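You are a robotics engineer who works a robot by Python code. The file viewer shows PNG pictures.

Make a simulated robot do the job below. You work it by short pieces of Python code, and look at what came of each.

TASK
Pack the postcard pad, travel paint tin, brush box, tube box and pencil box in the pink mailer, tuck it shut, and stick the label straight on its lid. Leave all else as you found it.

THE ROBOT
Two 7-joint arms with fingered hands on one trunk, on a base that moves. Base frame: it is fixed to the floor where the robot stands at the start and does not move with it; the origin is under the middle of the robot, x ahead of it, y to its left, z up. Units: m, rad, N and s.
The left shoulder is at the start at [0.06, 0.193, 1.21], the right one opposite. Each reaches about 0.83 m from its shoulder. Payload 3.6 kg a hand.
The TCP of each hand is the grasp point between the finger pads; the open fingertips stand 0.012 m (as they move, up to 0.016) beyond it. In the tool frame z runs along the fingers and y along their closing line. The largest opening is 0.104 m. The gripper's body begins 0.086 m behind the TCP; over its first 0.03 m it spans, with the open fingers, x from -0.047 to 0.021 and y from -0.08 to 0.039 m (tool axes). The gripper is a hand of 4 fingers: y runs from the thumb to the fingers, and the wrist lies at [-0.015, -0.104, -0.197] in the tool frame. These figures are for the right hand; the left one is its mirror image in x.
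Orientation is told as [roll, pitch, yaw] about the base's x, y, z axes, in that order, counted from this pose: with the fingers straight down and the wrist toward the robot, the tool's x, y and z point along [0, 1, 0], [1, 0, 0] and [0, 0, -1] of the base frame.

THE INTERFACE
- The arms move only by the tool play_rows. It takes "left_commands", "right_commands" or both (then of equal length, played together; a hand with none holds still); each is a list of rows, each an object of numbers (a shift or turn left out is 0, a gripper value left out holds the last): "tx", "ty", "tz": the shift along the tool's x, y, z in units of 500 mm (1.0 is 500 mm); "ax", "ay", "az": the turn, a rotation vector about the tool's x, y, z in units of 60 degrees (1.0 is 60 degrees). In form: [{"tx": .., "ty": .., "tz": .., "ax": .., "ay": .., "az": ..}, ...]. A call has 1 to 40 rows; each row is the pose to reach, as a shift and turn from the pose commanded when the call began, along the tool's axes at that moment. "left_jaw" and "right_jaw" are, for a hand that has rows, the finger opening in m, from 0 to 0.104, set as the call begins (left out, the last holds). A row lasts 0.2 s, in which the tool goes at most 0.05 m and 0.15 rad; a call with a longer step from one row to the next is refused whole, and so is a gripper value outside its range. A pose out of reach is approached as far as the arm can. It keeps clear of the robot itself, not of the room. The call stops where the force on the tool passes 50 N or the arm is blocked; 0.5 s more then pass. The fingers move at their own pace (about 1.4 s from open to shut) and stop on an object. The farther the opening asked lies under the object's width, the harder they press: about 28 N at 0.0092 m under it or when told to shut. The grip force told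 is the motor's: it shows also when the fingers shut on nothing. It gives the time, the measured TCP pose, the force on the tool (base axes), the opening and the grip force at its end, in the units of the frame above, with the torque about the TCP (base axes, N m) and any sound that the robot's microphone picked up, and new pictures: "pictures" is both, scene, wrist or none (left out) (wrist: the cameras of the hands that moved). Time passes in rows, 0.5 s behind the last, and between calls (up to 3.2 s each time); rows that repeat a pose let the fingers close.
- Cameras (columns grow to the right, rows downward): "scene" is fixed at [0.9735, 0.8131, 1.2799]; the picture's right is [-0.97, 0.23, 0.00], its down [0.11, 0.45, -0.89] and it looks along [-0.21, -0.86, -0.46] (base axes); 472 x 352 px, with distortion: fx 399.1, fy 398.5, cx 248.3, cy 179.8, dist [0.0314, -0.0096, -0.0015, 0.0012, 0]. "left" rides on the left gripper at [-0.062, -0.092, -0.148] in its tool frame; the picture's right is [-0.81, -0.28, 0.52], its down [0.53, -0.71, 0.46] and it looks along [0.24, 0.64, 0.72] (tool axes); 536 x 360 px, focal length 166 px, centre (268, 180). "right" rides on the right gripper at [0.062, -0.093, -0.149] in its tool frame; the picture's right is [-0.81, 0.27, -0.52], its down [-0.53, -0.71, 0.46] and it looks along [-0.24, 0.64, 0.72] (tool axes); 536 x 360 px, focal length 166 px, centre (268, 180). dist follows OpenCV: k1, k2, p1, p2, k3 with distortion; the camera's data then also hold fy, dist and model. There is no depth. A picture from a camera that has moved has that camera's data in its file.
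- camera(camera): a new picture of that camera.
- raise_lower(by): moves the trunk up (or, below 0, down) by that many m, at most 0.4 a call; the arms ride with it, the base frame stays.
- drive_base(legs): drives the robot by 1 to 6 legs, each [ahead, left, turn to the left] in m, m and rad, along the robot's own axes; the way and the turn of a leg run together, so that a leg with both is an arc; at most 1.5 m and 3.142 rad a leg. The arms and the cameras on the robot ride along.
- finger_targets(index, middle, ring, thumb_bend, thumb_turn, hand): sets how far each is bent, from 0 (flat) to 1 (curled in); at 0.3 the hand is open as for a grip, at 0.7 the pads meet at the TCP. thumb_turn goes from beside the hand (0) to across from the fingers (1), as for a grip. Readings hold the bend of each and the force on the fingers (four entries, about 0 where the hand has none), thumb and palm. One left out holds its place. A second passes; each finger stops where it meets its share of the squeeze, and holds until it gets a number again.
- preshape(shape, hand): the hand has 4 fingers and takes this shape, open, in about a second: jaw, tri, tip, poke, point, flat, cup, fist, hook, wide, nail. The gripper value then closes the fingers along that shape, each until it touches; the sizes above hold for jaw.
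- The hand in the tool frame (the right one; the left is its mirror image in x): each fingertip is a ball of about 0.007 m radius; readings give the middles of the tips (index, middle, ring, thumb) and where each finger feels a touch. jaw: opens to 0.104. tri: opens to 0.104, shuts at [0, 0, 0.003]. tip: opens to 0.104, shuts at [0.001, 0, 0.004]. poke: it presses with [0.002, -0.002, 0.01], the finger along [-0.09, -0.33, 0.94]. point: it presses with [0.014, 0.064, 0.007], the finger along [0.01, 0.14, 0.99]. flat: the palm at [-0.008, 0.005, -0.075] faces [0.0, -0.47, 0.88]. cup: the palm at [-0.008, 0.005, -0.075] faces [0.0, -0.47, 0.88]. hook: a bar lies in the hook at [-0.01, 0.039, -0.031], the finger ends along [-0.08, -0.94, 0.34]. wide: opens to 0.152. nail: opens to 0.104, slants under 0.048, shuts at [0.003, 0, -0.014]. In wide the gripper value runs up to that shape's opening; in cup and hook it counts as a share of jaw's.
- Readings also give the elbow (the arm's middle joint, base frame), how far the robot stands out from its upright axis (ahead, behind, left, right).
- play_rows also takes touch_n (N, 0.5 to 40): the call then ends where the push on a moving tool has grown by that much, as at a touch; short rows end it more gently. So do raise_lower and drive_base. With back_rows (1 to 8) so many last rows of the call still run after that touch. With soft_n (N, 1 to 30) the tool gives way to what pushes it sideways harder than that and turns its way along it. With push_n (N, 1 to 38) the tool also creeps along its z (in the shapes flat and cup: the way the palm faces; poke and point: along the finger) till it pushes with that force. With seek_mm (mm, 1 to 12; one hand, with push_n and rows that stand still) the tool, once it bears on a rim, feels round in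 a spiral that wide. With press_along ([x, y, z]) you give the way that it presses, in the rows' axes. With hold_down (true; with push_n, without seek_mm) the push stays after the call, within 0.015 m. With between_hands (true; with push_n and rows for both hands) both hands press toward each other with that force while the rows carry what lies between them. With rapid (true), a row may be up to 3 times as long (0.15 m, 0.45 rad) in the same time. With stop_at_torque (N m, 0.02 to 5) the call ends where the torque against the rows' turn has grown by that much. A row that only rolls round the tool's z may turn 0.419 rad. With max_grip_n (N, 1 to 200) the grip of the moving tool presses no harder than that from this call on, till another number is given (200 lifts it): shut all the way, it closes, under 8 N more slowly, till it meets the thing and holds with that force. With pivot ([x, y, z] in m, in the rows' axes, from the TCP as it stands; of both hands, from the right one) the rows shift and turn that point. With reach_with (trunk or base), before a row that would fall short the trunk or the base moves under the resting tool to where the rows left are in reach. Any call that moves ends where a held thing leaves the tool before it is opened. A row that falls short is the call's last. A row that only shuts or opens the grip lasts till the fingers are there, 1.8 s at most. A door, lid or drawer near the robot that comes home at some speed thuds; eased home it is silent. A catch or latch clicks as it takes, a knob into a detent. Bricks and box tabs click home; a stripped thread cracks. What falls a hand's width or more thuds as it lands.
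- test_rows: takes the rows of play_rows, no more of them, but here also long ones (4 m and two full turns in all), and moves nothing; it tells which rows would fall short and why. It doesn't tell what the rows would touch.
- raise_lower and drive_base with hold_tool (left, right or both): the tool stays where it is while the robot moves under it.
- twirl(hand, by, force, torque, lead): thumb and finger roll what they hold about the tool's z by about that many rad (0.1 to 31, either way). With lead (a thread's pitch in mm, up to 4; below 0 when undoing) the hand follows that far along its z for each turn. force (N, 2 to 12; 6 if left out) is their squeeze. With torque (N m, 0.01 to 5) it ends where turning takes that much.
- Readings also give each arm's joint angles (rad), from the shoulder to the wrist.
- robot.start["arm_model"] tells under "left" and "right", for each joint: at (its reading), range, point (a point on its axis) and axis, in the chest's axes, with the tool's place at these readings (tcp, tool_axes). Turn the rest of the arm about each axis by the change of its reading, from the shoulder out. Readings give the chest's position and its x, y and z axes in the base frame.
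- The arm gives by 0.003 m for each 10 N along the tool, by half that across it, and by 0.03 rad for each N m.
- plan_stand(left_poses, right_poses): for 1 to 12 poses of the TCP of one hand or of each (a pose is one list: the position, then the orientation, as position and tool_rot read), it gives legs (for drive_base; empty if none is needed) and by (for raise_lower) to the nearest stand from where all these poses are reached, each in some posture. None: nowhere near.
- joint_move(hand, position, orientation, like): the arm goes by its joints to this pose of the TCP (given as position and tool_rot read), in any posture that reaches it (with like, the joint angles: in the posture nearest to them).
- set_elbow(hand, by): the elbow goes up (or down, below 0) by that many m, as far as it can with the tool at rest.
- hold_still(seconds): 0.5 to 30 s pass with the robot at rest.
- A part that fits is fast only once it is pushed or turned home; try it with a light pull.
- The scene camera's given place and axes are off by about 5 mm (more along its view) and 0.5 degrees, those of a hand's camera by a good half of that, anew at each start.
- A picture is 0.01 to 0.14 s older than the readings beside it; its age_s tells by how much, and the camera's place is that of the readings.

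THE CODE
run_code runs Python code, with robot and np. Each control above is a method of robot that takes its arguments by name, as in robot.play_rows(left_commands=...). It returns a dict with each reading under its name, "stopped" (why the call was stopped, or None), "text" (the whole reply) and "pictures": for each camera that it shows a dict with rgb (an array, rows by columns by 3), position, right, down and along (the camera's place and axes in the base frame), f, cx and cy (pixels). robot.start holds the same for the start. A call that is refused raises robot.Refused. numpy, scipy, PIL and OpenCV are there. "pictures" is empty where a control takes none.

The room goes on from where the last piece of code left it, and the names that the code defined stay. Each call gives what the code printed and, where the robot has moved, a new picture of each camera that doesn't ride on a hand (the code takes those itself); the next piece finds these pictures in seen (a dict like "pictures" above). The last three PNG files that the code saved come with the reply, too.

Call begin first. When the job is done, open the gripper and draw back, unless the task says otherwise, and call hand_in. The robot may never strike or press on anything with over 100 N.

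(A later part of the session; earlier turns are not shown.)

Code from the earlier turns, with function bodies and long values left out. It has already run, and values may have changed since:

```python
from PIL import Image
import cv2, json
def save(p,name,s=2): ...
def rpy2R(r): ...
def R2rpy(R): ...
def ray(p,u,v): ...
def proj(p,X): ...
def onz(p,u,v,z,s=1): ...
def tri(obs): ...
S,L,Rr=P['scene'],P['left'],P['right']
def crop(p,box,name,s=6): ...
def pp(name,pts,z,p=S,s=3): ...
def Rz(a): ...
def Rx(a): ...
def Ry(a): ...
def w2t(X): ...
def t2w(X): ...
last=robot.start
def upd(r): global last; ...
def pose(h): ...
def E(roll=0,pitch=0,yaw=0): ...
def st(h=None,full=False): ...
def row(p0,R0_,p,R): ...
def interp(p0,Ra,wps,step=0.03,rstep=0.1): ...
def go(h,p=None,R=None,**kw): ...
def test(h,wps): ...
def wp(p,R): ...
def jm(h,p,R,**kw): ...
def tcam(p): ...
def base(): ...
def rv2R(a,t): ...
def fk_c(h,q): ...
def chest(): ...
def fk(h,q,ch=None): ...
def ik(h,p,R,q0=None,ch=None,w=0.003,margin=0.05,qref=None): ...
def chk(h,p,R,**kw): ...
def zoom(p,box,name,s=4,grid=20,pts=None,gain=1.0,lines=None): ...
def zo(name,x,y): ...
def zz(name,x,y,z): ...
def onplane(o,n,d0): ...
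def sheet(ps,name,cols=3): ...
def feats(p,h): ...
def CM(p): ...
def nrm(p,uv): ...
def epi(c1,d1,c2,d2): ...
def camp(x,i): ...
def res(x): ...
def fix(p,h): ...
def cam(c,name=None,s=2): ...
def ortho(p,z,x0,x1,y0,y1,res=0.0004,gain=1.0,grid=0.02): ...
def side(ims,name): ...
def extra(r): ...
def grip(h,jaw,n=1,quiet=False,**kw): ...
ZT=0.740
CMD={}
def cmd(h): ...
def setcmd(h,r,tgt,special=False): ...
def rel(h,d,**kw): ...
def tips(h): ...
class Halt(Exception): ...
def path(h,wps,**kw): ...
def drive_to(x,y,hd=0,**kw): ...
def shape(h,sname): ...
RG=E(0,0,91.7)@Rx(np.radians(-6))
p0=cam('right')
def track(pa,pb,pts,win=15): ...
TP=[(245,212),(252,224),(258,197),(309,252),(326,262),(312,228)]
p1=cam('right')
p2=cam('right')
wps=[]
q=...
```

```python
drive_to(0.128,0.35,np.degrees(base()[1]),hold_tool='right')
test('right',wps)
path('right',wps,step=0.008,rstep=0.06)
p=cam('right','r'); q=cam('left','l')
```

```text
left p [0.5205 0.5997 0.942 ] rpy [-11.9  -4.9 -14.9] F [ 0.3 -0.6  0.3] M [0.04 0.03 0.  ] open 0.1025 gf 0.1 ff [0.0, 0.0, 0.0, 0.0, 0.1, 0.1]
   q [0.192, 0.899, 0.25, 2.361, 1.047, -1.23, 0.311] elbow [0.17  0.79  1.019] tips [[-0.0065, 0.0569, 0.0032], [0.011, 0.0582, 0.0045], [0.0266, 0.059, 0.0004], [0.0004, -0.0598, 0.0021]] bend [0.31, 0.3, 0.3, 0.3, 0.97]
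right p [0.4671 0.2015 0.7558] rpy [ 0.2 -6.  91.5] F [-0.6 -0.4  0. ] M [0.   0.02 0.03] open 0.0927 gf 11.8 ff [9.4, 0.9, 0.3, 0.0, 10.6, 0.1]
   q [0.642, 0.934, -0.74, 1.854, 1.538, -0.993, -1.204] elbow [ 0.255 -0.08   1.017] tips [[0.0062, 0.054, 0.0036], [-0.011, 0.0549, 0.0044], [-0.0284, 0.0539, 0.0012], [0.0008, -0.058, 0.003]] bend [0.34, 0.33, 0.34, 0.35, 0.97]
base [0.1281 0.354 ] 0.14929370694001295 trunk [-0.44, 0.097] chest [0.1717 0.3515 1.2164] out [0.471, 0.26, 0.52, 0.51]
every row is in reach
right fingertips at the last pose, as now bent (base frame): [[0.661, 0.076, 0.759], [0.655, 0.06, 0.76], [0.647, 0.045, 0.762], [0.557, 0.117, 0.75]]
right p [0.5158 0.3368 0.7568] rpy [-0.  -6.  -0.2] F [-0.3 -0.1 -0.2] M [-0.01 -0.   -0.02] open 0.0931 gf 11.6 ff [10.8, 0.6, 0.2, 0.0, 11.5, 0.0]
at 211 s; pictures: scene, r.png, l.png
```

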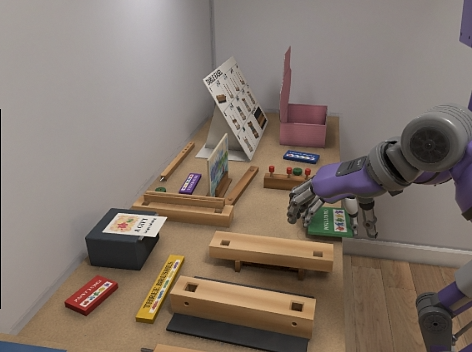

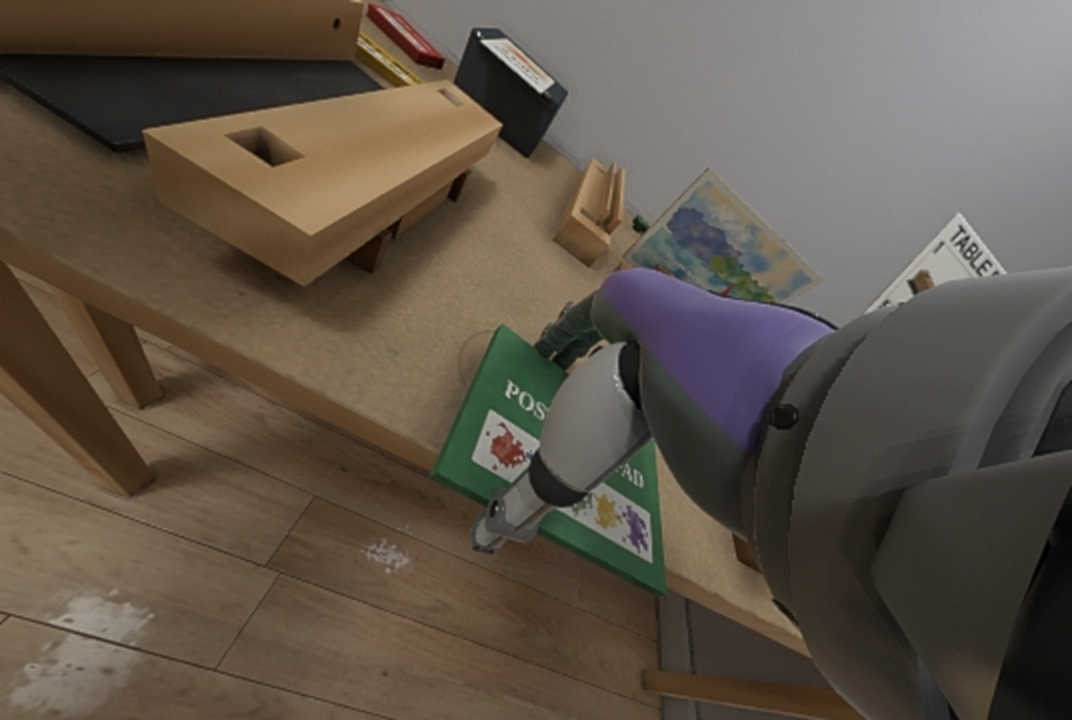

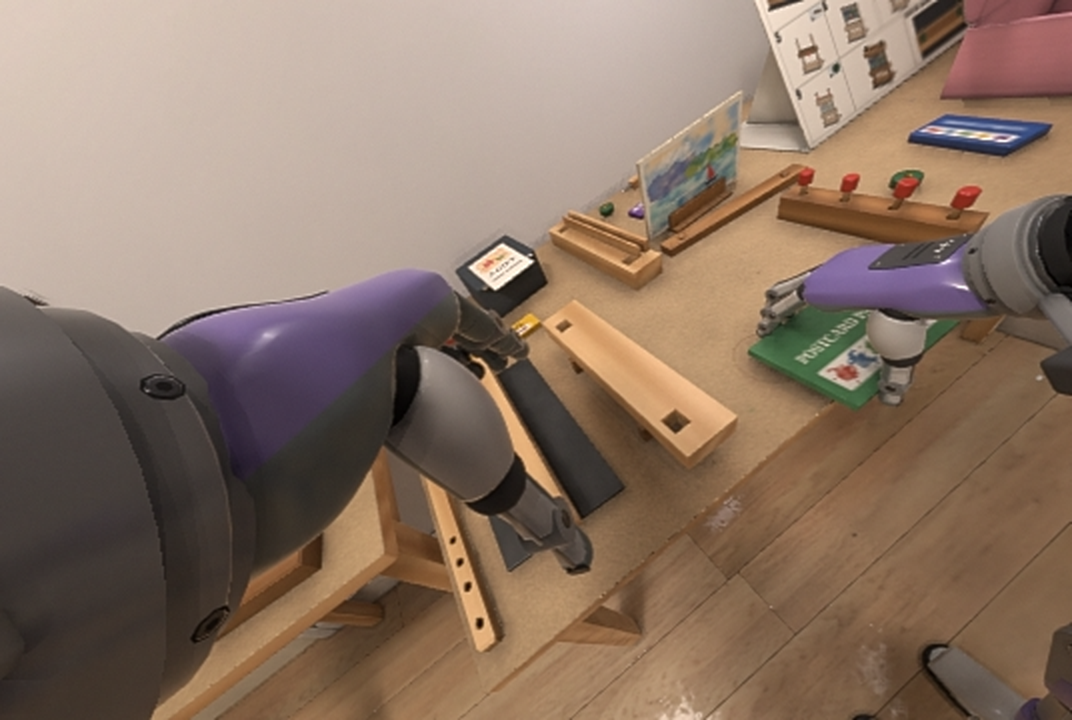

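```python
rel('right',[0,0,-0.014],step=0.002,touch_n=2.5)
grip('right',0.122,n=3)
rel('right',[0,0,0.05],step=0.01,quiet=True)
go('right',[0.516,0.29,0.80],quiet=True)
p=cam('right','r'); q=cam('left')
side([ortho(q,0.747,0.43,0.61,0.19,0.41),ortho(p,0.747,0.43,0.61,0.19,0.41,gain=1.4)],'o1')
```

```text
>> stopped in row 9 (right hand): the force on the tool changed by as much as was asked; the commanded pose now lies on the row's line, as far along as the tool got
right p [0.5172 0.3373 0.7463] rpy [-0.1 -6.1  0.1] F [-0.6 -0.1  0.8] M [-0.04 -0.1   0.  ] open 0.0925 gf 11.8 ff [9.7, 1.2, 1.4, 0.1, 11.7, 0.0]
STOPPED stopped in row 9 (right hand): the force on the tool changed by as much as was asked; the commanded pose now lies on the row's line, as far along as the tool got
right p [0.5174 0.3373 0.7461] rpy [ 0.1 -6.   0.1] F [ 0.5  0.4 -0.2] M [-0.   -0.01 -0.01] open 0.1181 gf 0.0 ff [0.0, 0.1, 0.1, 0.0, 0.1, 0.1]
   tips [[0.0064, 0.066, -0.001], [-0.0109, 0.0677, -0.0012], [-0.0268, 0.0689, -0.0053], [0.0001, -0.0685, -0.0032]]
at 218 s; pictures: scene, r.png, o1.png
```

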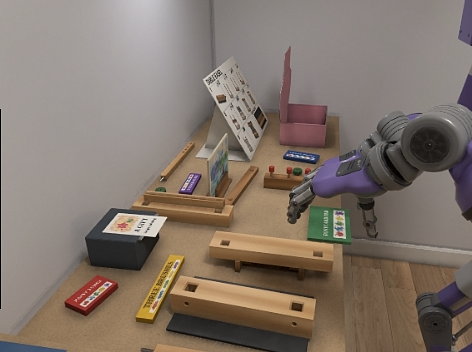

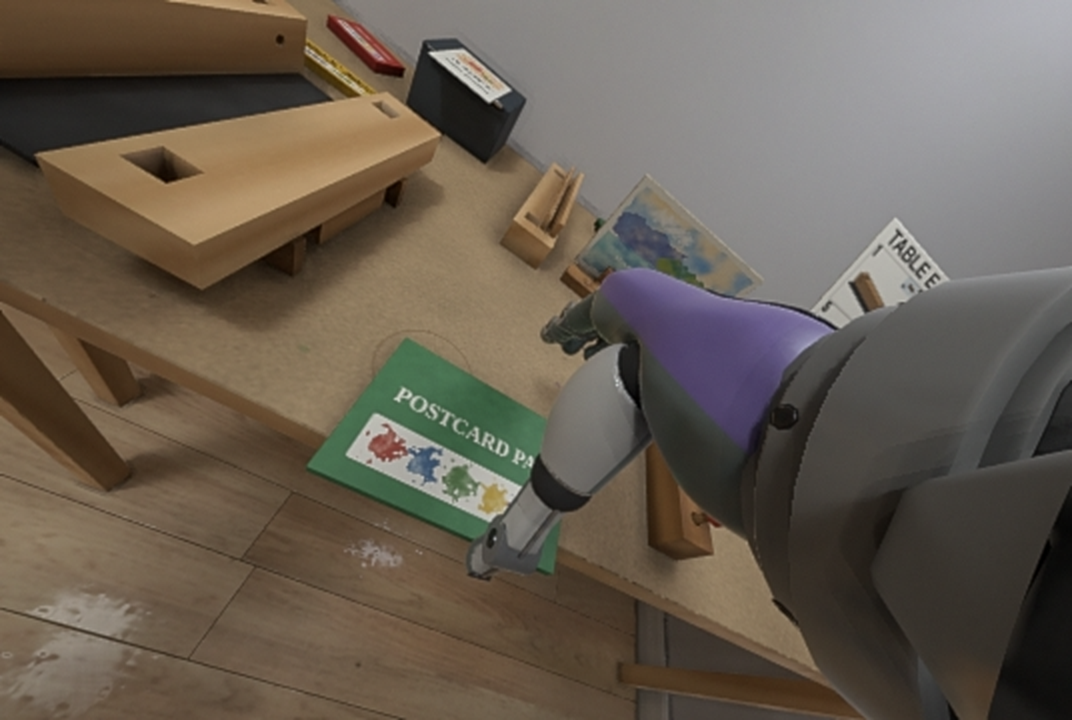

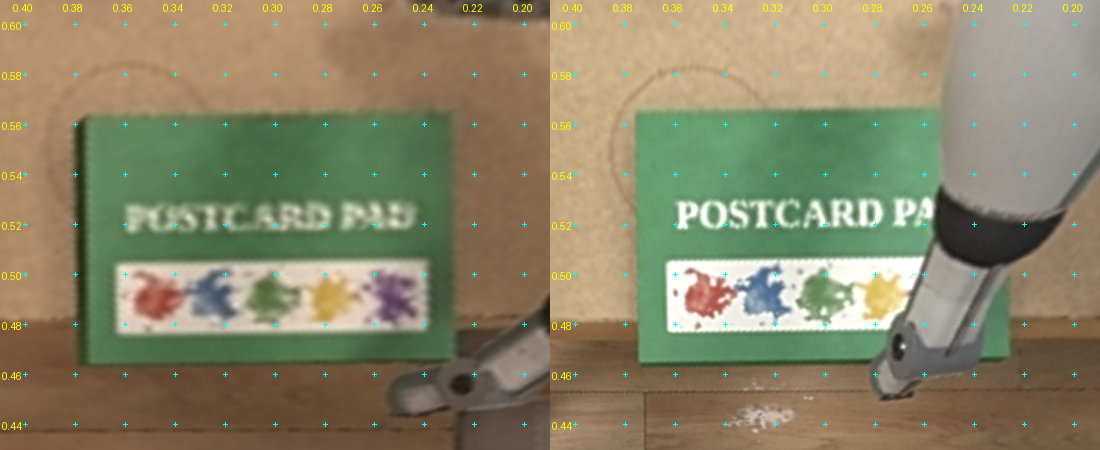

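```python
RG=E(0,0,0.8)@Rx(np.radians(-7))
go('right',[0.5140,0.3015,0.765],RG,step=0.01,jaw=0.114,quiet=True)
go('right',[0.5140,0.3015,0.735],RG,step=0.002,touch_n=2.5); print(tips('right'))
grip('right',0.085,n=8,push_n=3,max_grip_n=10); CMD.clear(); print(tips('right'))
p0=cam('right')
rel('right',[0,0,0.02],step=0.004,quiet=True)
rel('right',[0.03,0,0],step=0.008)
p1=cam('right'); zoom(p1,(150,130,330,300),'r',5,gain=1.4)
TP=[(200,205),(210,204),(228,215),(247,226),(222,177),(240,190),(260,200)]
print(track(p0,p1,TP).astype(float).round(2).tolist())
upd(robot.hold_still(seconds=6)); p2=cam('right'); print(track(p0,p2,TP).astype(float).round(2).tolist()); st('right'); print(last['right_fingertips'])
```

```text
>> stopped in row 15 (right hand): the force on the tool changed by as much as was asked; the commanded pose now lies on the row's line, as far along as the tool got
right p [0.514  0.3019 0.7393] rpy [-0.2 -7.2  1.1] F [-0.3 -0.3  0.4] M [-0.03 -0.05  0.02] open 0.1159 gf 0.0 ff [0.0, 0.7, 0.0, 0.0, 0.0, 0.1]
STOPPED stopped in row 15 (right hand): the force on the tool changed by as much as was asked; the commanded pose now lies on the row's line, as far along as the tool got
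[[0.5788 0.31   0.748 ]
 [0.5794 0.2915 0.7468]
 [0.5786 0.2766 0.7506]
 [0.4503 0.3008 0.732 ]]
right p [0.5158 0.3028 0.7444] rpy [-0.1 -7.7  1. ] F [2.2 0.1 3.8] M [ 0.05 -0.23  0.  ] open 0.0984 gf 9.8 ff [9.4, 2.1, 1.5, 0.0, 11.0, 0.0]
   tips [[0.0052, 0.0567, 0.003], [-0.0111, 0.0582, 0.0034], [-0.0281, 0.0567, 0.0002], [-0.0002, -0.0557, 0.0028]]
[[0.5723 0.3089 0.749 ]
 [0.5741 0.2927 0.7488]
 [0.5725 0.2756 0.7518]
 [0.461  0.3016 0.7342]]
  >> stopped in row 7 (right hand): the held thing left the tool; the commanded pose is now the measured one
Traceback (most recent call last):
  File "code42", line 7, in <module>
    rel('right',[0,0,0.02],step=0.004,quiet=True)
    ~~~^^^^^^^^^^^^^^^^^^^^^^^^^^^^^^^^^^^^^^^^^^
  File "code18", line 27, in rel
    def rel(h,d,**kw): return go(h,cmd(h)[0]+np.array(d),None,**kw)
                              ~~^^^^^^^^^^^^^^^^^^^^^^^^^^^^^^^^^^^
  File "code4", line 54, in go
    def go(h,p=None,R=None,**kw): return path(h,[(p,R)],**kw)
                                         ~~~~^^^^^^^^^^^^^^^^
  File "code24", line 7, in path
    if r['stopped'] and not ok and not ('as much as was asked' in r['stopped']): raise Halt(r['stopped'])
                                                                                 ^^^^^^^^^^^^^^^^^^^^^^^^
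Halt: stopped in row 7 (right hand): the held thing left the tool; the commanded pose is now the measured one
at 227 s; pictures: scene
```

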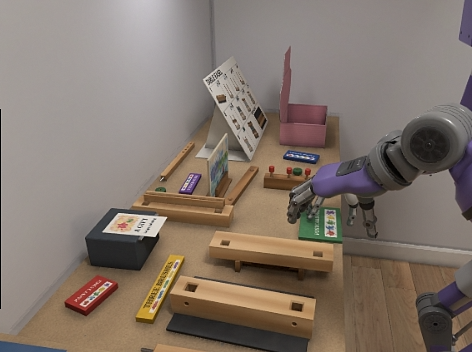

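```python
st('right'); grip('right',0.122,n=2,quiet=True)
go('right',[0.52,0.25,0.84],E(0,0,10),quiet=True)
p=cam('right'); q=cam('left')
side([ortho(q,0.747,0.45,0.75,0.15,0.47,res=0.0005),ortho(p,0.747,0.45,0.75,0.15,0.47,gain=1.4,res=0.0005)],'o1')
```

```text
right p [0.5149 0.3017 0.7629] rpy [-0.2 -7.   1.1] F [ 0.5 -0.1 -0.3] M [ 0.01  0.   -0.01] open 0.0882 gf 0.2 ff [0.1, 0.1, 0.0, 0.1, 0.0, 0.0]
STOPPED stopped in row 7 (right hand): the held thing left the tool; the commanded pose is now the measured one
at 229 s; pictures: scene, o1.png
```

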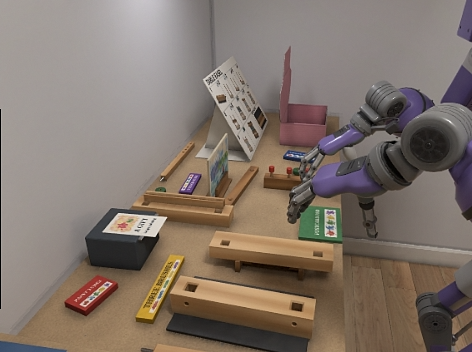

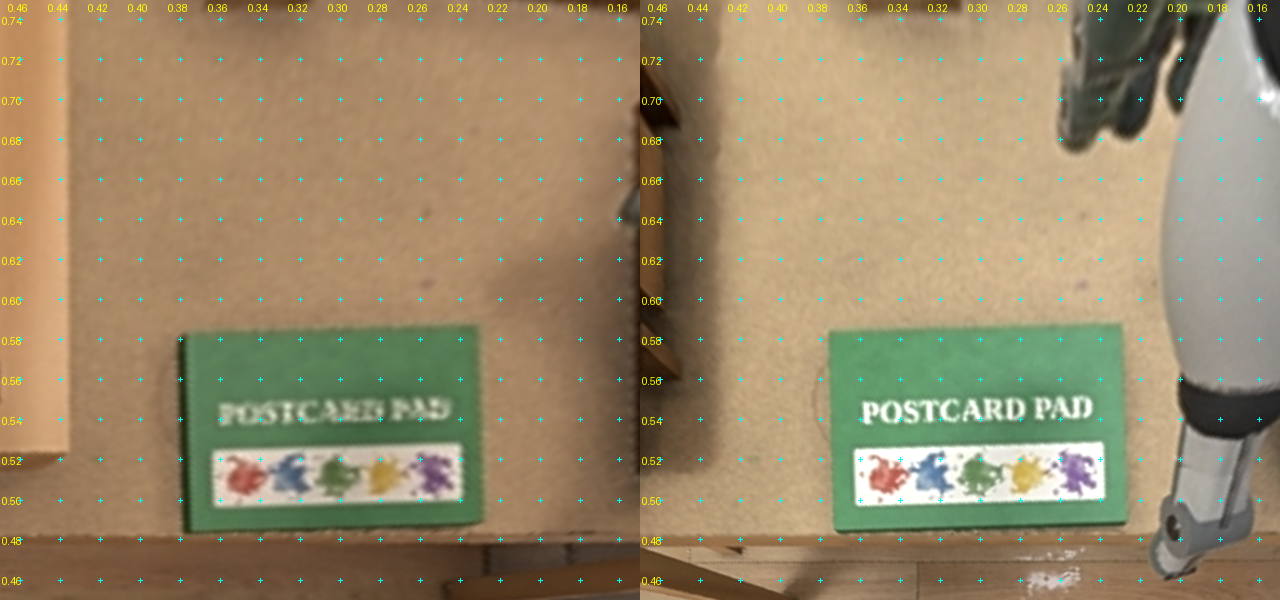

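```python
go('right',[0.55,0.20,0.89],E(0,0,40),quiet=True)
shape('right','jaw')
drive_to(0.13,0.05,0)
go('right',[0.61,-0.09,0.88],E(0,0,79.5),jaw=0.075,quiet=True,max_grip_n=20)
go('right',[0.6145,-0.090,0.78],step=0.015); print(tips('right'),last['stands out'])
p=cam('right','r'); q=cam('left')
side([ortho(q,0.754,0.52,0.70,-0.18,0.0),ortho(p,0.754,0.52,0.70,-0.18,0.0,gain=1.4)],'o1')
```

```text
jaw 0.0984 [[0.0058, 0.0592, 0.0023], [-0.0106, 0.0589, 0.0047], [-0.0262, 0.0608, -0.0002], [-0.0003, -0.0594, 0.001]] [0.3, 0.3, 0.3, 0.35, 0.97]
left p [0.5213 0.3075 0.9413] rpy [-11.7  -4.8 -14.9] F [-1.6  0.2  1.4] M [-0.03 -0.03  0.02] open 0.1025 gf 0.1 ff [0.0, 0.1, 0.1, 0.0, 0.1, 0.0]
   q [0.192, 0.899, 0.25, 2.361, 1.047, -1.23, 0.311] elbow [0.17  0.5   1.017] tips [[-0.0065, 0.0569, 0.0032], [0.011, 0.0582, 0.0045], [0.0266, 0.059, 0.0004], [0.0004, -0.0598, 0.0021]] bend [0.31, 0.3, 0.3, 0.3, 0.97]
right p [ 0.5531 -0.0931  0.8893] rpy [ 0.1 -0.1 39.8] F [-0.3  0.3 -0.8] M [-0.04 -0.01  0.  ] open 0.0984 gf 0.1 ff [0.0, 0.0, 0.1, 0.0, 0.0, 0.1]
   q [0.654, 0.768, -0.375, 2.229, 0.846, -1.337, 0.066] elbow [ 0.272 -0.343  0.988] tips [[0.0058, 0.0592, 0.0023], [-0.0106, 0.0589, 0.0047], [-0.0262, 0.0608, -0.0002], [-0.0003, -0.0594, 0.001]] bend [0.3, 0.3, 0.3, 0.35, 0.97]
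base [0.1264 0.0543] 0.26388526596617773 trunk [-0.44, 0.097] chest [0.1718 0.0582 1.2178] out [0.499, 0.26, 0.52, 0.478]
right p [ 0.6129 -0.0894  0.7778] rpy [ 0.2  0.1 79.6] F [-0.2  0.  -0.4] M [0.02 0.01 0.  ] open 0.0751 gf 0.1 ff [0.0, 0.0, 0.0, 0.0, 0.1, 0.0]
[[ 0.615  -0.0432  0.7741]
 [ 0.6318 -0.0475  0.7735]
 [ 0.6482 -0.049   0.7776]
 [ 0.6046 -0.134   0.775 ]] [0.532, 0.26, 0.519, 0.432]
at 240 s; pictures: scene, r.png, o1.png
```

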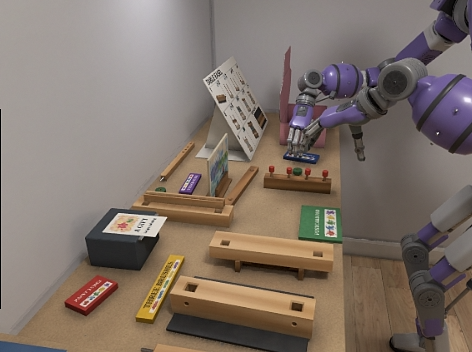

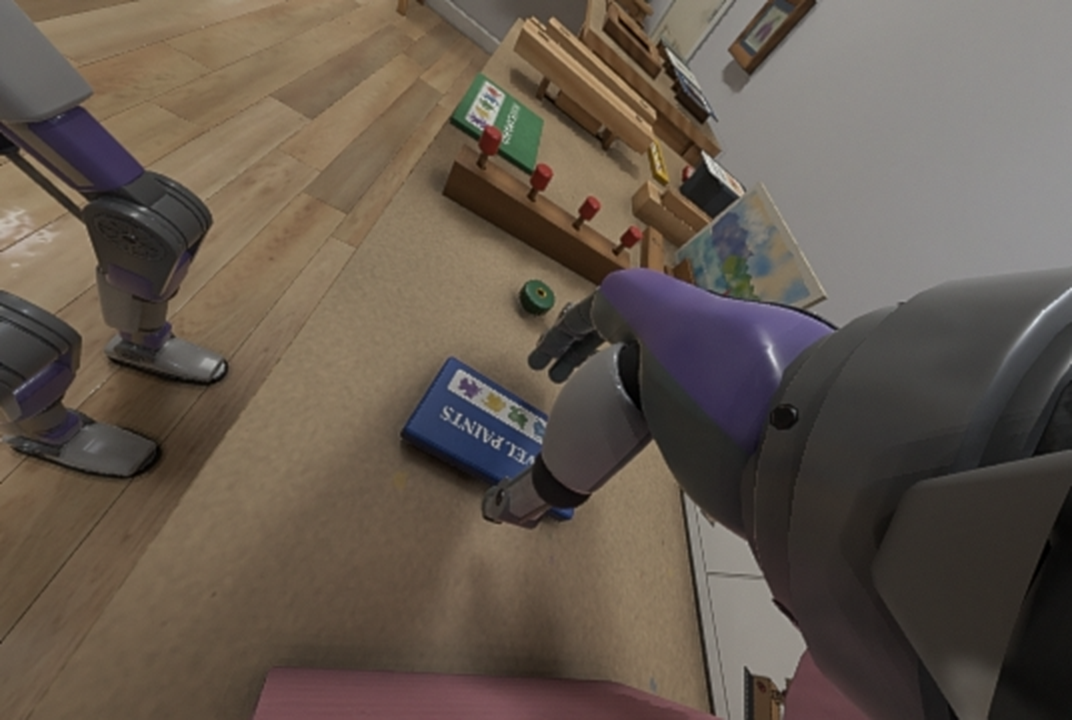

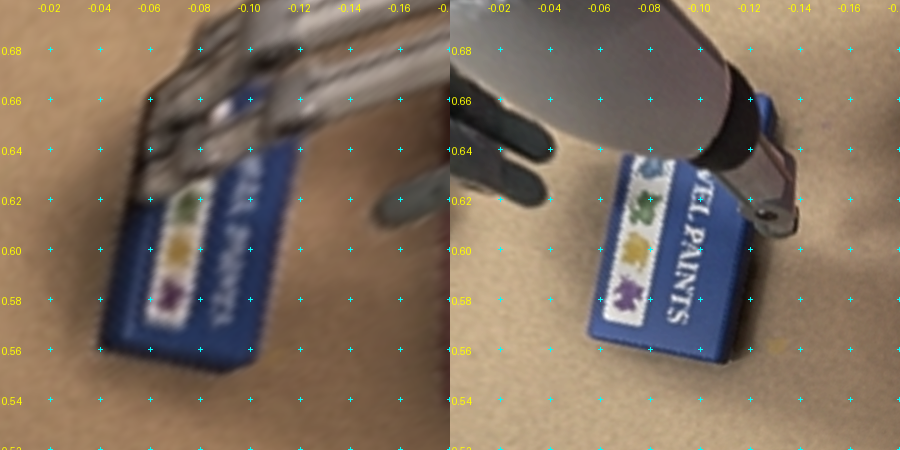

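```python
def pick(h,xy,jaw_close,grip_n=16,zfloor=ZT,TP=None):
    go(h,[xy[0],xy[1],zfloor+0.024],step=0.008,touch_n=3,quiet=True)
    go(h,[xy[0],xy[1],zfloor+0.004],step=0.002,touch_n=2.5); print(tips(h)[:,2])
    grip(h,jaw_close,n=7,push_n=2,max_grip_n=grip_n); CMD.clear(); print(tips(h)[:,2])
    p0=cam(h); rel(h,[0,0,0.02],step=0.005)
    p1=cam(h); upd(robot.hold_still(seconds=3)); p2=cam(h); st(h)
    if TP is not None: print(track(p0,p1,TP,11).astype(float).round(2).tolist()); print(track(p0,p2,TP,11).astype(float).round(2).tolist())
    zoom(p2,(170,130,330,290),'r',5,gain=1.4 if h=='right' else 1)
    return p0,p1,p2
p0,p1,p2=pick('right',(0.6145,-0.090),0.03,TP=[(232,190),(246,197),(225,208),(240,216)])
```

```text
>> stopped in row 9 (right hand): the force on the tool changed by as much as was asked; the commanded pose now lies on the row's line, as far along as the tool got
right p [ 0.6136 -0.0911  0.7522] rpy [ 0.1  0.1 79.6] F [-0.6  0.6  0.6] M [0.03 0.01 0.05] open 0.075 gf 0.1 ff [0.0, 0.3, 0.0, 0.1, 0.1, 0.1]
STOPPED stopped in row 9 (right hand): the force on the tool changed by as much as was asked; the commanded pose now lies on the row's line, as far along as the tool got
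[0.7485 0.7479 0.7521 0.7494]
right p [ 0.6142 -0.0906  0.7516] rpy [ 0.1  0.  79.6] F [-0.3  0.3  1.9] M [ 0.1   0.   -0.03] open 0.0487 gf 16.3 ff [9.9, 6.7, 2.2, 0.1, 15.8, 0.0]
   tips [[0.005, 0.0323, 0.0041], [-0.0123, 0.0322, 0.0041], [-0.0275, 0.0313, 0.0004], [0.0, -0.0342, 0.0033]]
[0.7475 0.7475 0.7512 0.7483]
right p [ 0.6143 -0.0893  0.7727] rpy [ 0.1  0.1 79.6] F [-0.5  0.8 -0.2] M [-0.    0.01  0.01] open 0.0483 gf 15.6 ff [8.9, 4.9, 2.1, 0.0, 16.0, 0.1]
right p [ 0.6141 -0.0893  0.7723] rpy [ 0.1  0.1 79.6] F [ 0.4  1.  -0.8] M [ 0.06 -0.01 -0.04] open 0.0483 gf 16.1 ff [9.0, 5.0, 2.1, 0.0, 16.1, 0.0]
[[-0.05, 0.79], [0.26, 0.8], [9.03, 6.25], [9.65, 5.95]]
[[-0.04, 0.78], [0.22, 0.75], [5.31, 4.12], [4.5, 3.15]]
at 250 s; pictures: scene, r.png
```

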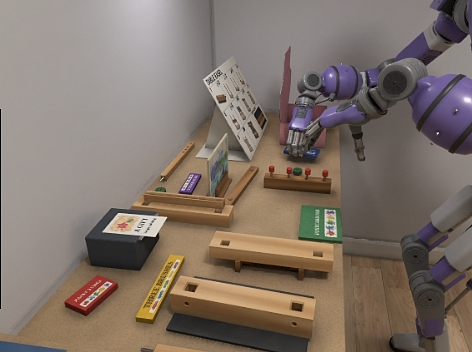

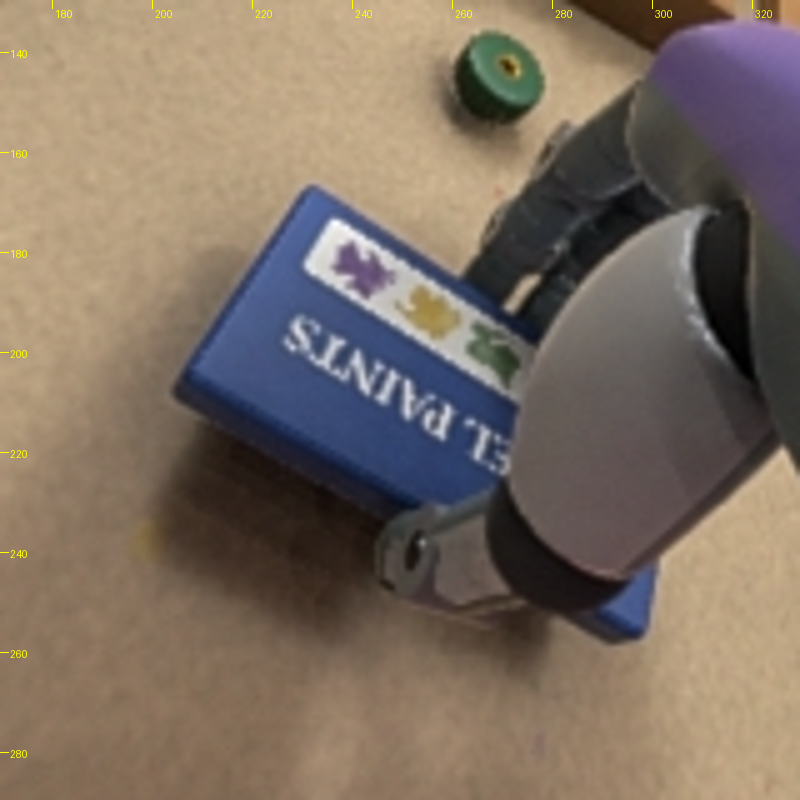

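```python
go('right',[0.6145,-0.088,0.84],step=0.015,quiet=True)
go('right',[0.62,-0.05,0.84],E(0,0,0),rstep=0.08,quiet=True)
p3=cam('right'); print(track(p2,p3,[(241,183),(255,192),(267,200),(240,202),(250,208)],9).astype(float).round(2).tolist())
drive_to(0.15,0.40,0)
go('right',[0.645,0.302,0.84],E(0,0,1.5),quiet=True)
go('right',[0.645,0.302,0.765],step=0.012,touch_n=4,quiet=True)
go('right',[0.645,0.302,0.745],step=0.002,touch_n=2.5)
grip('right',0.072,n=3)
go('right',[0.645,0.302,0.80],step=0.012,quiet=True)
shape('right','wide')
go('right',[0.537,0.302,0.80],E(0,0,1.5),jaw=0.116)
p=cam('right','r'); q=cam('left')
side([ortho(q,0.747,0.45,0.72,0.19,0.41),ortho(p,0.747,0.45,0.72,0.19,0.41,gain=1.4)],'o1')
```

```text
[[0.32, 0.51], [12.41, 7.57], [44.03, 24.04], [0.07, 0.05], [-0.05, 0.07]]
left p [0.5428 0.6483 0.9423] rpy [-11.7  -4.8 -14.8] F [ 0.4 -0.6 -0.3] M [-0.    0.01 -0.02] open 0.1025 gf 0.1 ff [0.1, 0.1, 0.0, 0.0, 0.0, 0.1]
   q [0.19, 0.899, 0.25, 2.361, 1.047, -1.23, 0.311] elbow [0.193 0.842 1.018] tips [[-0.0065, 0.0569, 0.0032], [0.011, 0.0582, 0.0045], [0.0266, 0.059, 0.0004], [0.0004, -0.0598, 0.0021]] bend [0.31, 0.3, 0.3, 0.3, 0.97]
right p [0.6432 0.2944 0.8398] rpy [-0.   0.1  0.1] F [ 0.9  0.3 -1. ] M [-0.   -0.01 -0.02] open 0.0484 gf 15.6 ff [9.4, 5.3, 1.9, 0.1, 16.4, 0.1]
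   q [0.705, 0.34, -0.513, 2.004, 0.094, -1.515, 0.6] elbow [0.322 0.116 0.928] tips [[0.0058, 0.0318, 0.0037], [-0.0119, 0.0306, 0.0044], [-0.0266, 0.0314, -0.0007], [0.0005, -0.0343, 0.0025]] bend [0.51, 0.51, 0.52, 0.53, 1.0]
base [0.1489 0.3969] 0.3211810454792601 trunk [-0.44, 0.097] chest [0.1949 0.4    1.2177] out [0.555, 0.26, 0.52, 0.353]
  >> stopped in row 9 (right hand): the force on the tool changed by as much as was asked; the commanded pose now lies on the row's line, as far along as the tool got
right p [0.6449 0.303  0.7523] rpy [0.2 0.1 1.4] F [ 0.5  0.1 -0.1] M [-0.02  0.04  0.  ] open 0.0484 gf 16.0 ff [8.5, 5.5, 1.9, 0.0, 15.6, 0.0]
STOPPED stopped in row 9 (right hand): the force on the tool changed by as much as was asked; the commanded pose now lies on the row's line, as far along as the tool got
right p [0.645  0.303  0.7523] rpy [ 0.1 -0.1  1.4] F [0.5 0.2 0.9] M [ 0.03 -0.03 -0.02] open 0.0731 gf 0.0 ff [0.0, 0.3, 0.0, 0.1, 0.0, 0.1]
   tips [[0.0059, 0.043, 0.0032], [-0.0116, 0.043, 0.0041], [-0.0263, 0.0434, -0.0007], [0.0007, -0.0452, 0.0032]]
wide 0.1516 [[0.0062, 0.0816, -0.0143], [-0.0112, 0.0824, -0.0139], [-0.027, 0.0847, -0.0171], [-0.0005, -0.0843, -0.0157]] [0.14, 0.16, 0.13, 0.0, 1.0]
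right p [0.5368 0.301  0.8014] rpy [ 0.2 -0.1  1.4] F [0.3 0.3 0. ] M [ 0.02 -0.01  0.03] open 0.1182 gf 0.1 ff [0.1, 0.0, 0.0, 0.0, 0.0, 0.0]
at 272 s; pictures: scene, r.png, o1.png
```

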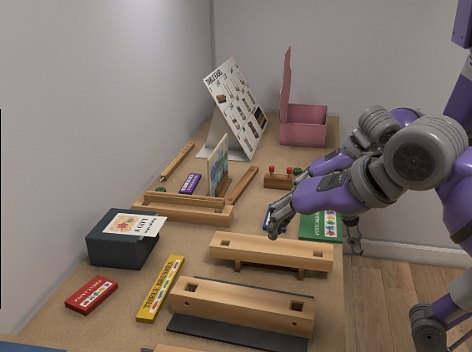

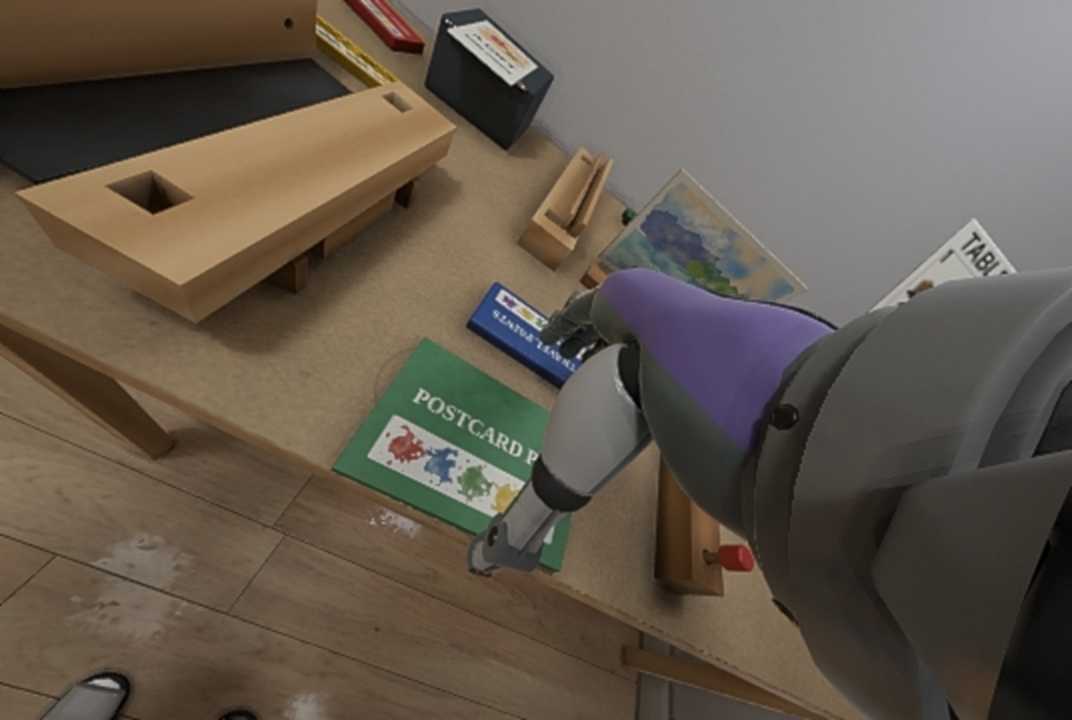

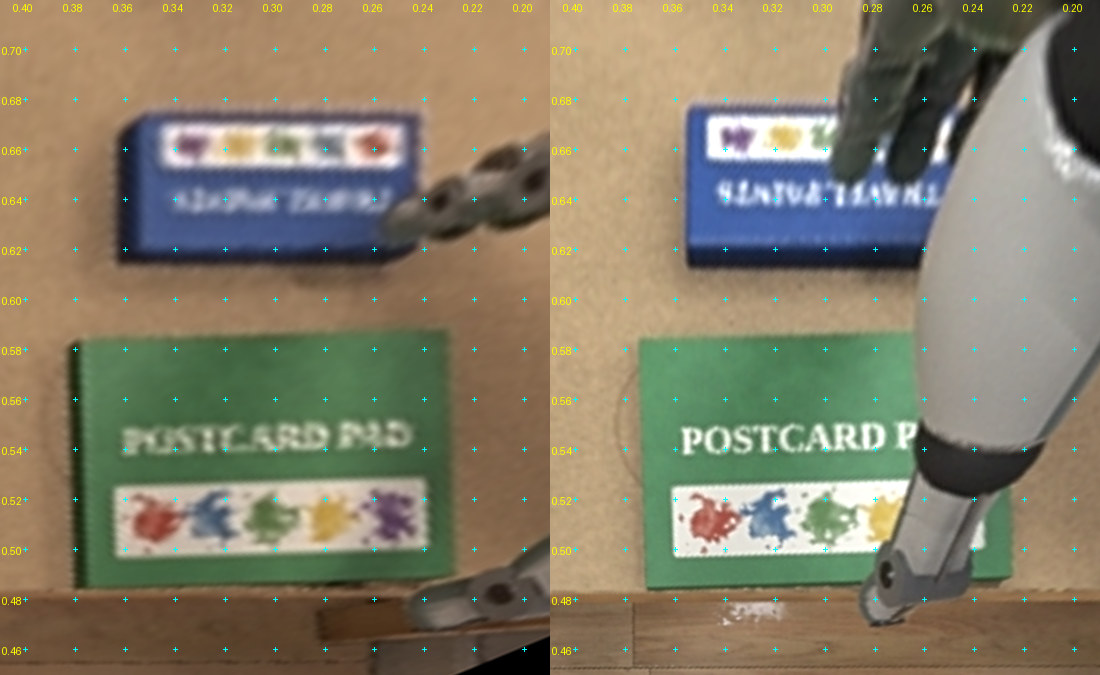

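```python
RG=E(0,0,1.5)@Rx(np.radians(-1))
go('right',[0.537,0.301,0.767],RG,step=0.01,quiet=True,touch_n=3)
go('right',[0.537,0.301,0.74],RG,step=0.002,touch_n=2.5); print(tips('right'))
grip('right',0.085,n=8,push_n=4,max_grip_n=13); CMD.clear(); print(tips('right'))
z=pose('right')[0][2]
path('right',[([0.540,0.301,z+0.019],None),([0.645,0.301,z+0.019],None),([0.645,0.301,z+0.0125],None)],step=0.008)
p=cam('right','r')
```

```text
>> stopped in row 13 (right hand): the force on the tool changed by as much as was asked; the commanded pose now lies on the row's line, as far along as the tool got
right p [0.5386 0.3017 0.7456] rpy [-0.2 -1.3  1.4] F [-0.6  0.2  0. ] M [ 0.01 -0.1   0.03] open 0.1162 gf 0.0 ff [0.0, 0.6, 0.1, 0.0, 0.0, 0.0]
STOPPED stopped in row 13 (right hand): the force on the tool changed by as much as was asked; the commanded pose now lies on the row's line, as far along as the tool got
[[0.6023 0.3091 0.748 ]
 [0.6035 0.2924 0.7479]
 [0.6044 0.276  0.7507]
 [0.4721 0.3003 0.7454]]
right p [0.5379 0.3004 0.7502] rpy [-0.3 -1.4  1.4] F [-1.8  0.9  4.7] M [-0.02 -0.16 -0.01] open 0.0961 gf 13.0 ff [7.9, 4.0, 2.0, 0.1, 13.0, 0.0]
   tips [[0.0057, 0.0547, 0.0035], [-0.0112, 0.0549, 0.0036], [-0.0265, 0.0533, -0.0001], [0.0002, -0.0555, 0.0035]]
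[[0.5925 0.3074 0.748 ]
 [0.5931 0.2905 0.748 ]
 [0.5918 0.2752 0.7518]
 [0.4825 0.2992 0.7453]]
right p [0.647  0.3021 0.7696] rpy [ 0.1 -2.2  1.4] F [-0.6  0.3 14.8] M [ 0.08 -0.52  0.01] open 0.0924 gf 12.6 ff [11.2, 5.4, 0.1, 0.1, 8.6, 0.0]
at 283 s; pictures: scene, r.png
```

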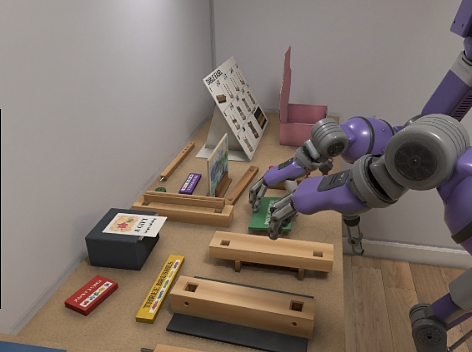

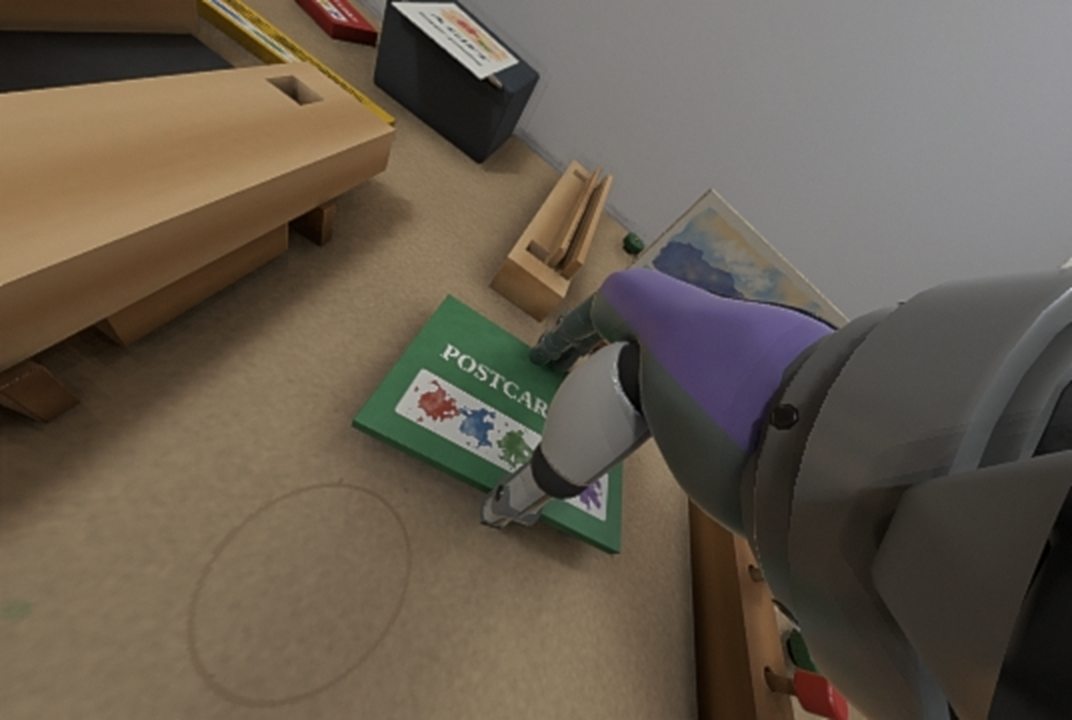

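```python
CMD.clear()
rel('right',[0,0,0.001],step=0.002)
grip('right',0.122,n=3)
rel('right',[0,0,0.035],step=0.01,quiet=True)
p=cam('right','r'); q=cam('left','l')
side([ortho(q,0.760,0.55,0.76,0.19,0.41),ortho(p,0.760,0.55,0.76,0.19,0.41,gain=1.4)],'o1')
```

```text
right p [0.6467 0.3022 0.7695] rpy [ 0.2 -2.6  1.6] F [-0.4  0.4 12. ] M [ 0.09 -0.42  0.02] open 0.0924 gf 13.5 ff [9.9, 5.6, 0.0, 0.0, 8.6, 0.1]
right p [0.6477 0.303  0.7716] rpy [ 0.3 -3.   1.6] F [-0.8  0.5 -0.7] M [-0.03  0.01  0.  ] open 0.1197 gf 0.1 ff [0.1, 0.0, 0.0, 0.1, 0.0, 0.1]
   tips [[0.0059, 0.0685, -0.0021], [-0.0107, 0.0667, -0.0006], [-0.0267, 0.0679, -0.0045], [0.0006, -0.0675, -0.0028]]
at 288 s; pictures: scene, r.png, l.png, o1.png
```

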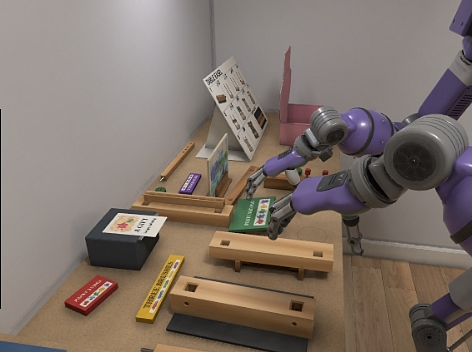

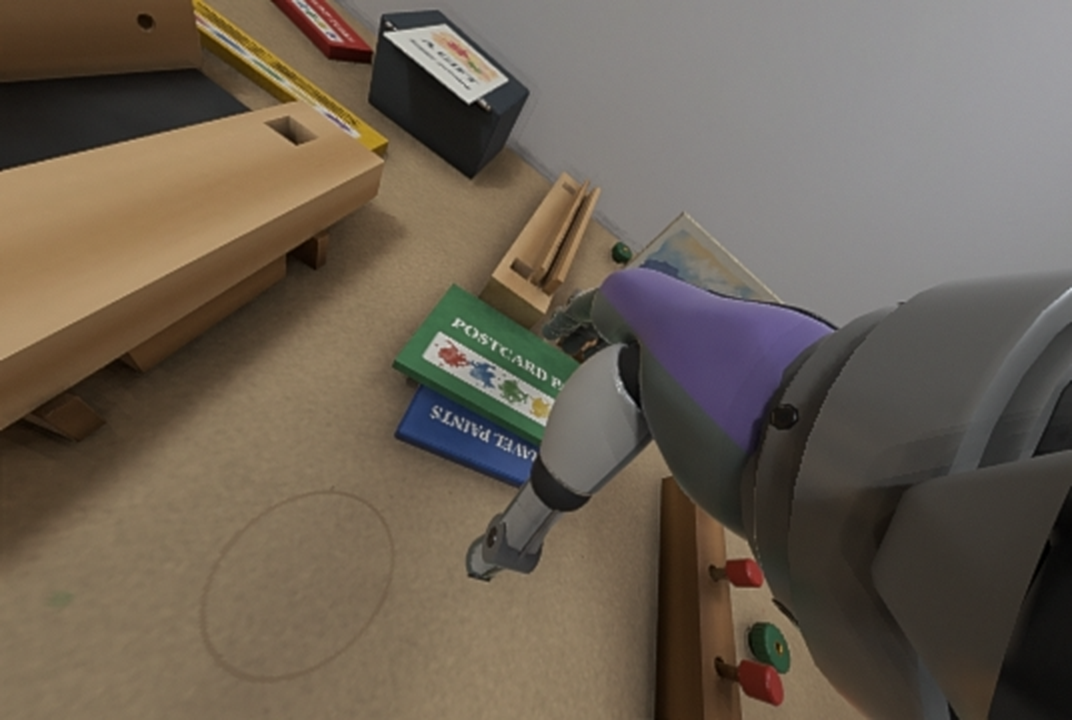

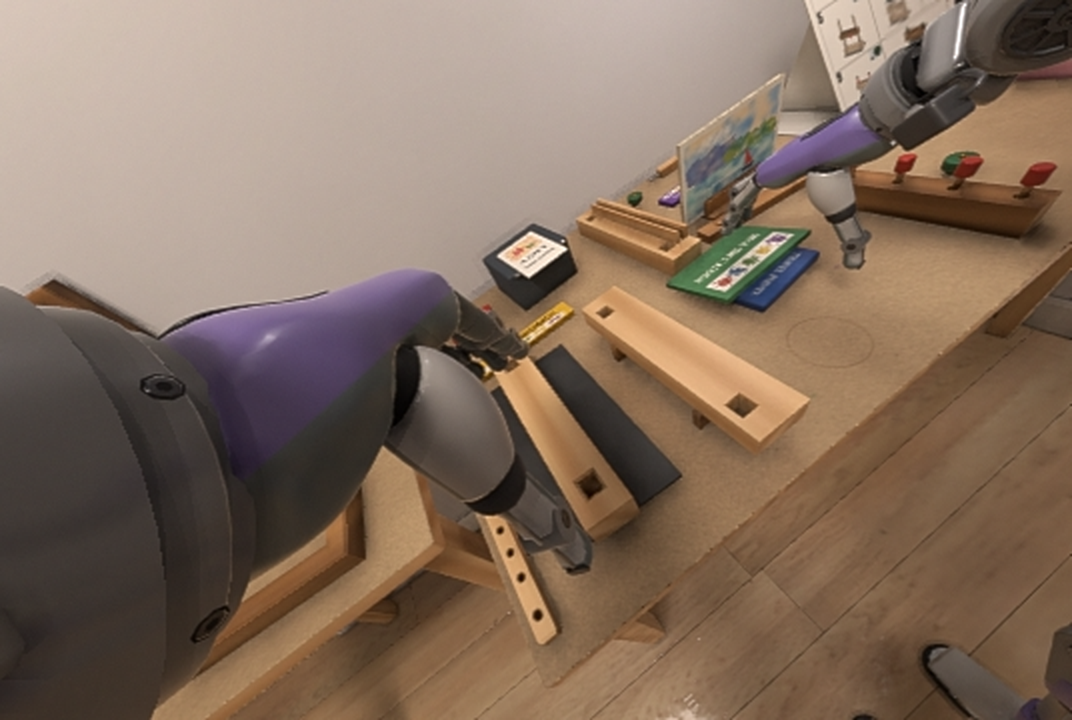

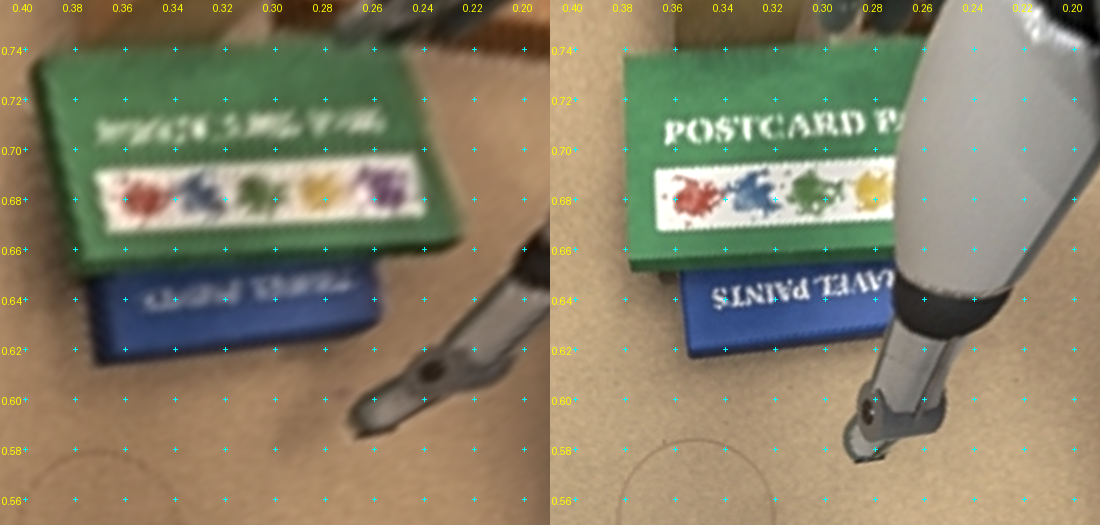

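```python
go('right',[0.63,0.20,0.87],E(0,8,15),quiet=True)
go('left',[0.66,0.46,0.92],E(0,0,-25),quiet=True)
p=cam('right'); q=cam('left'); s1=cam('scene')
zoom(p,(90,80,300,260),'pa',5,gain=1.4); zoom(q,(250,90,480,280),'pb',5)
side([Image.fromarray(x['rgb'][130:240,130:290]).resize((800,550),Image.BICUBIC) for x in (S,s1)],'o1')
```

```text
at 292 s; pictures: scene, pa.png, pb.png, o1.png
```

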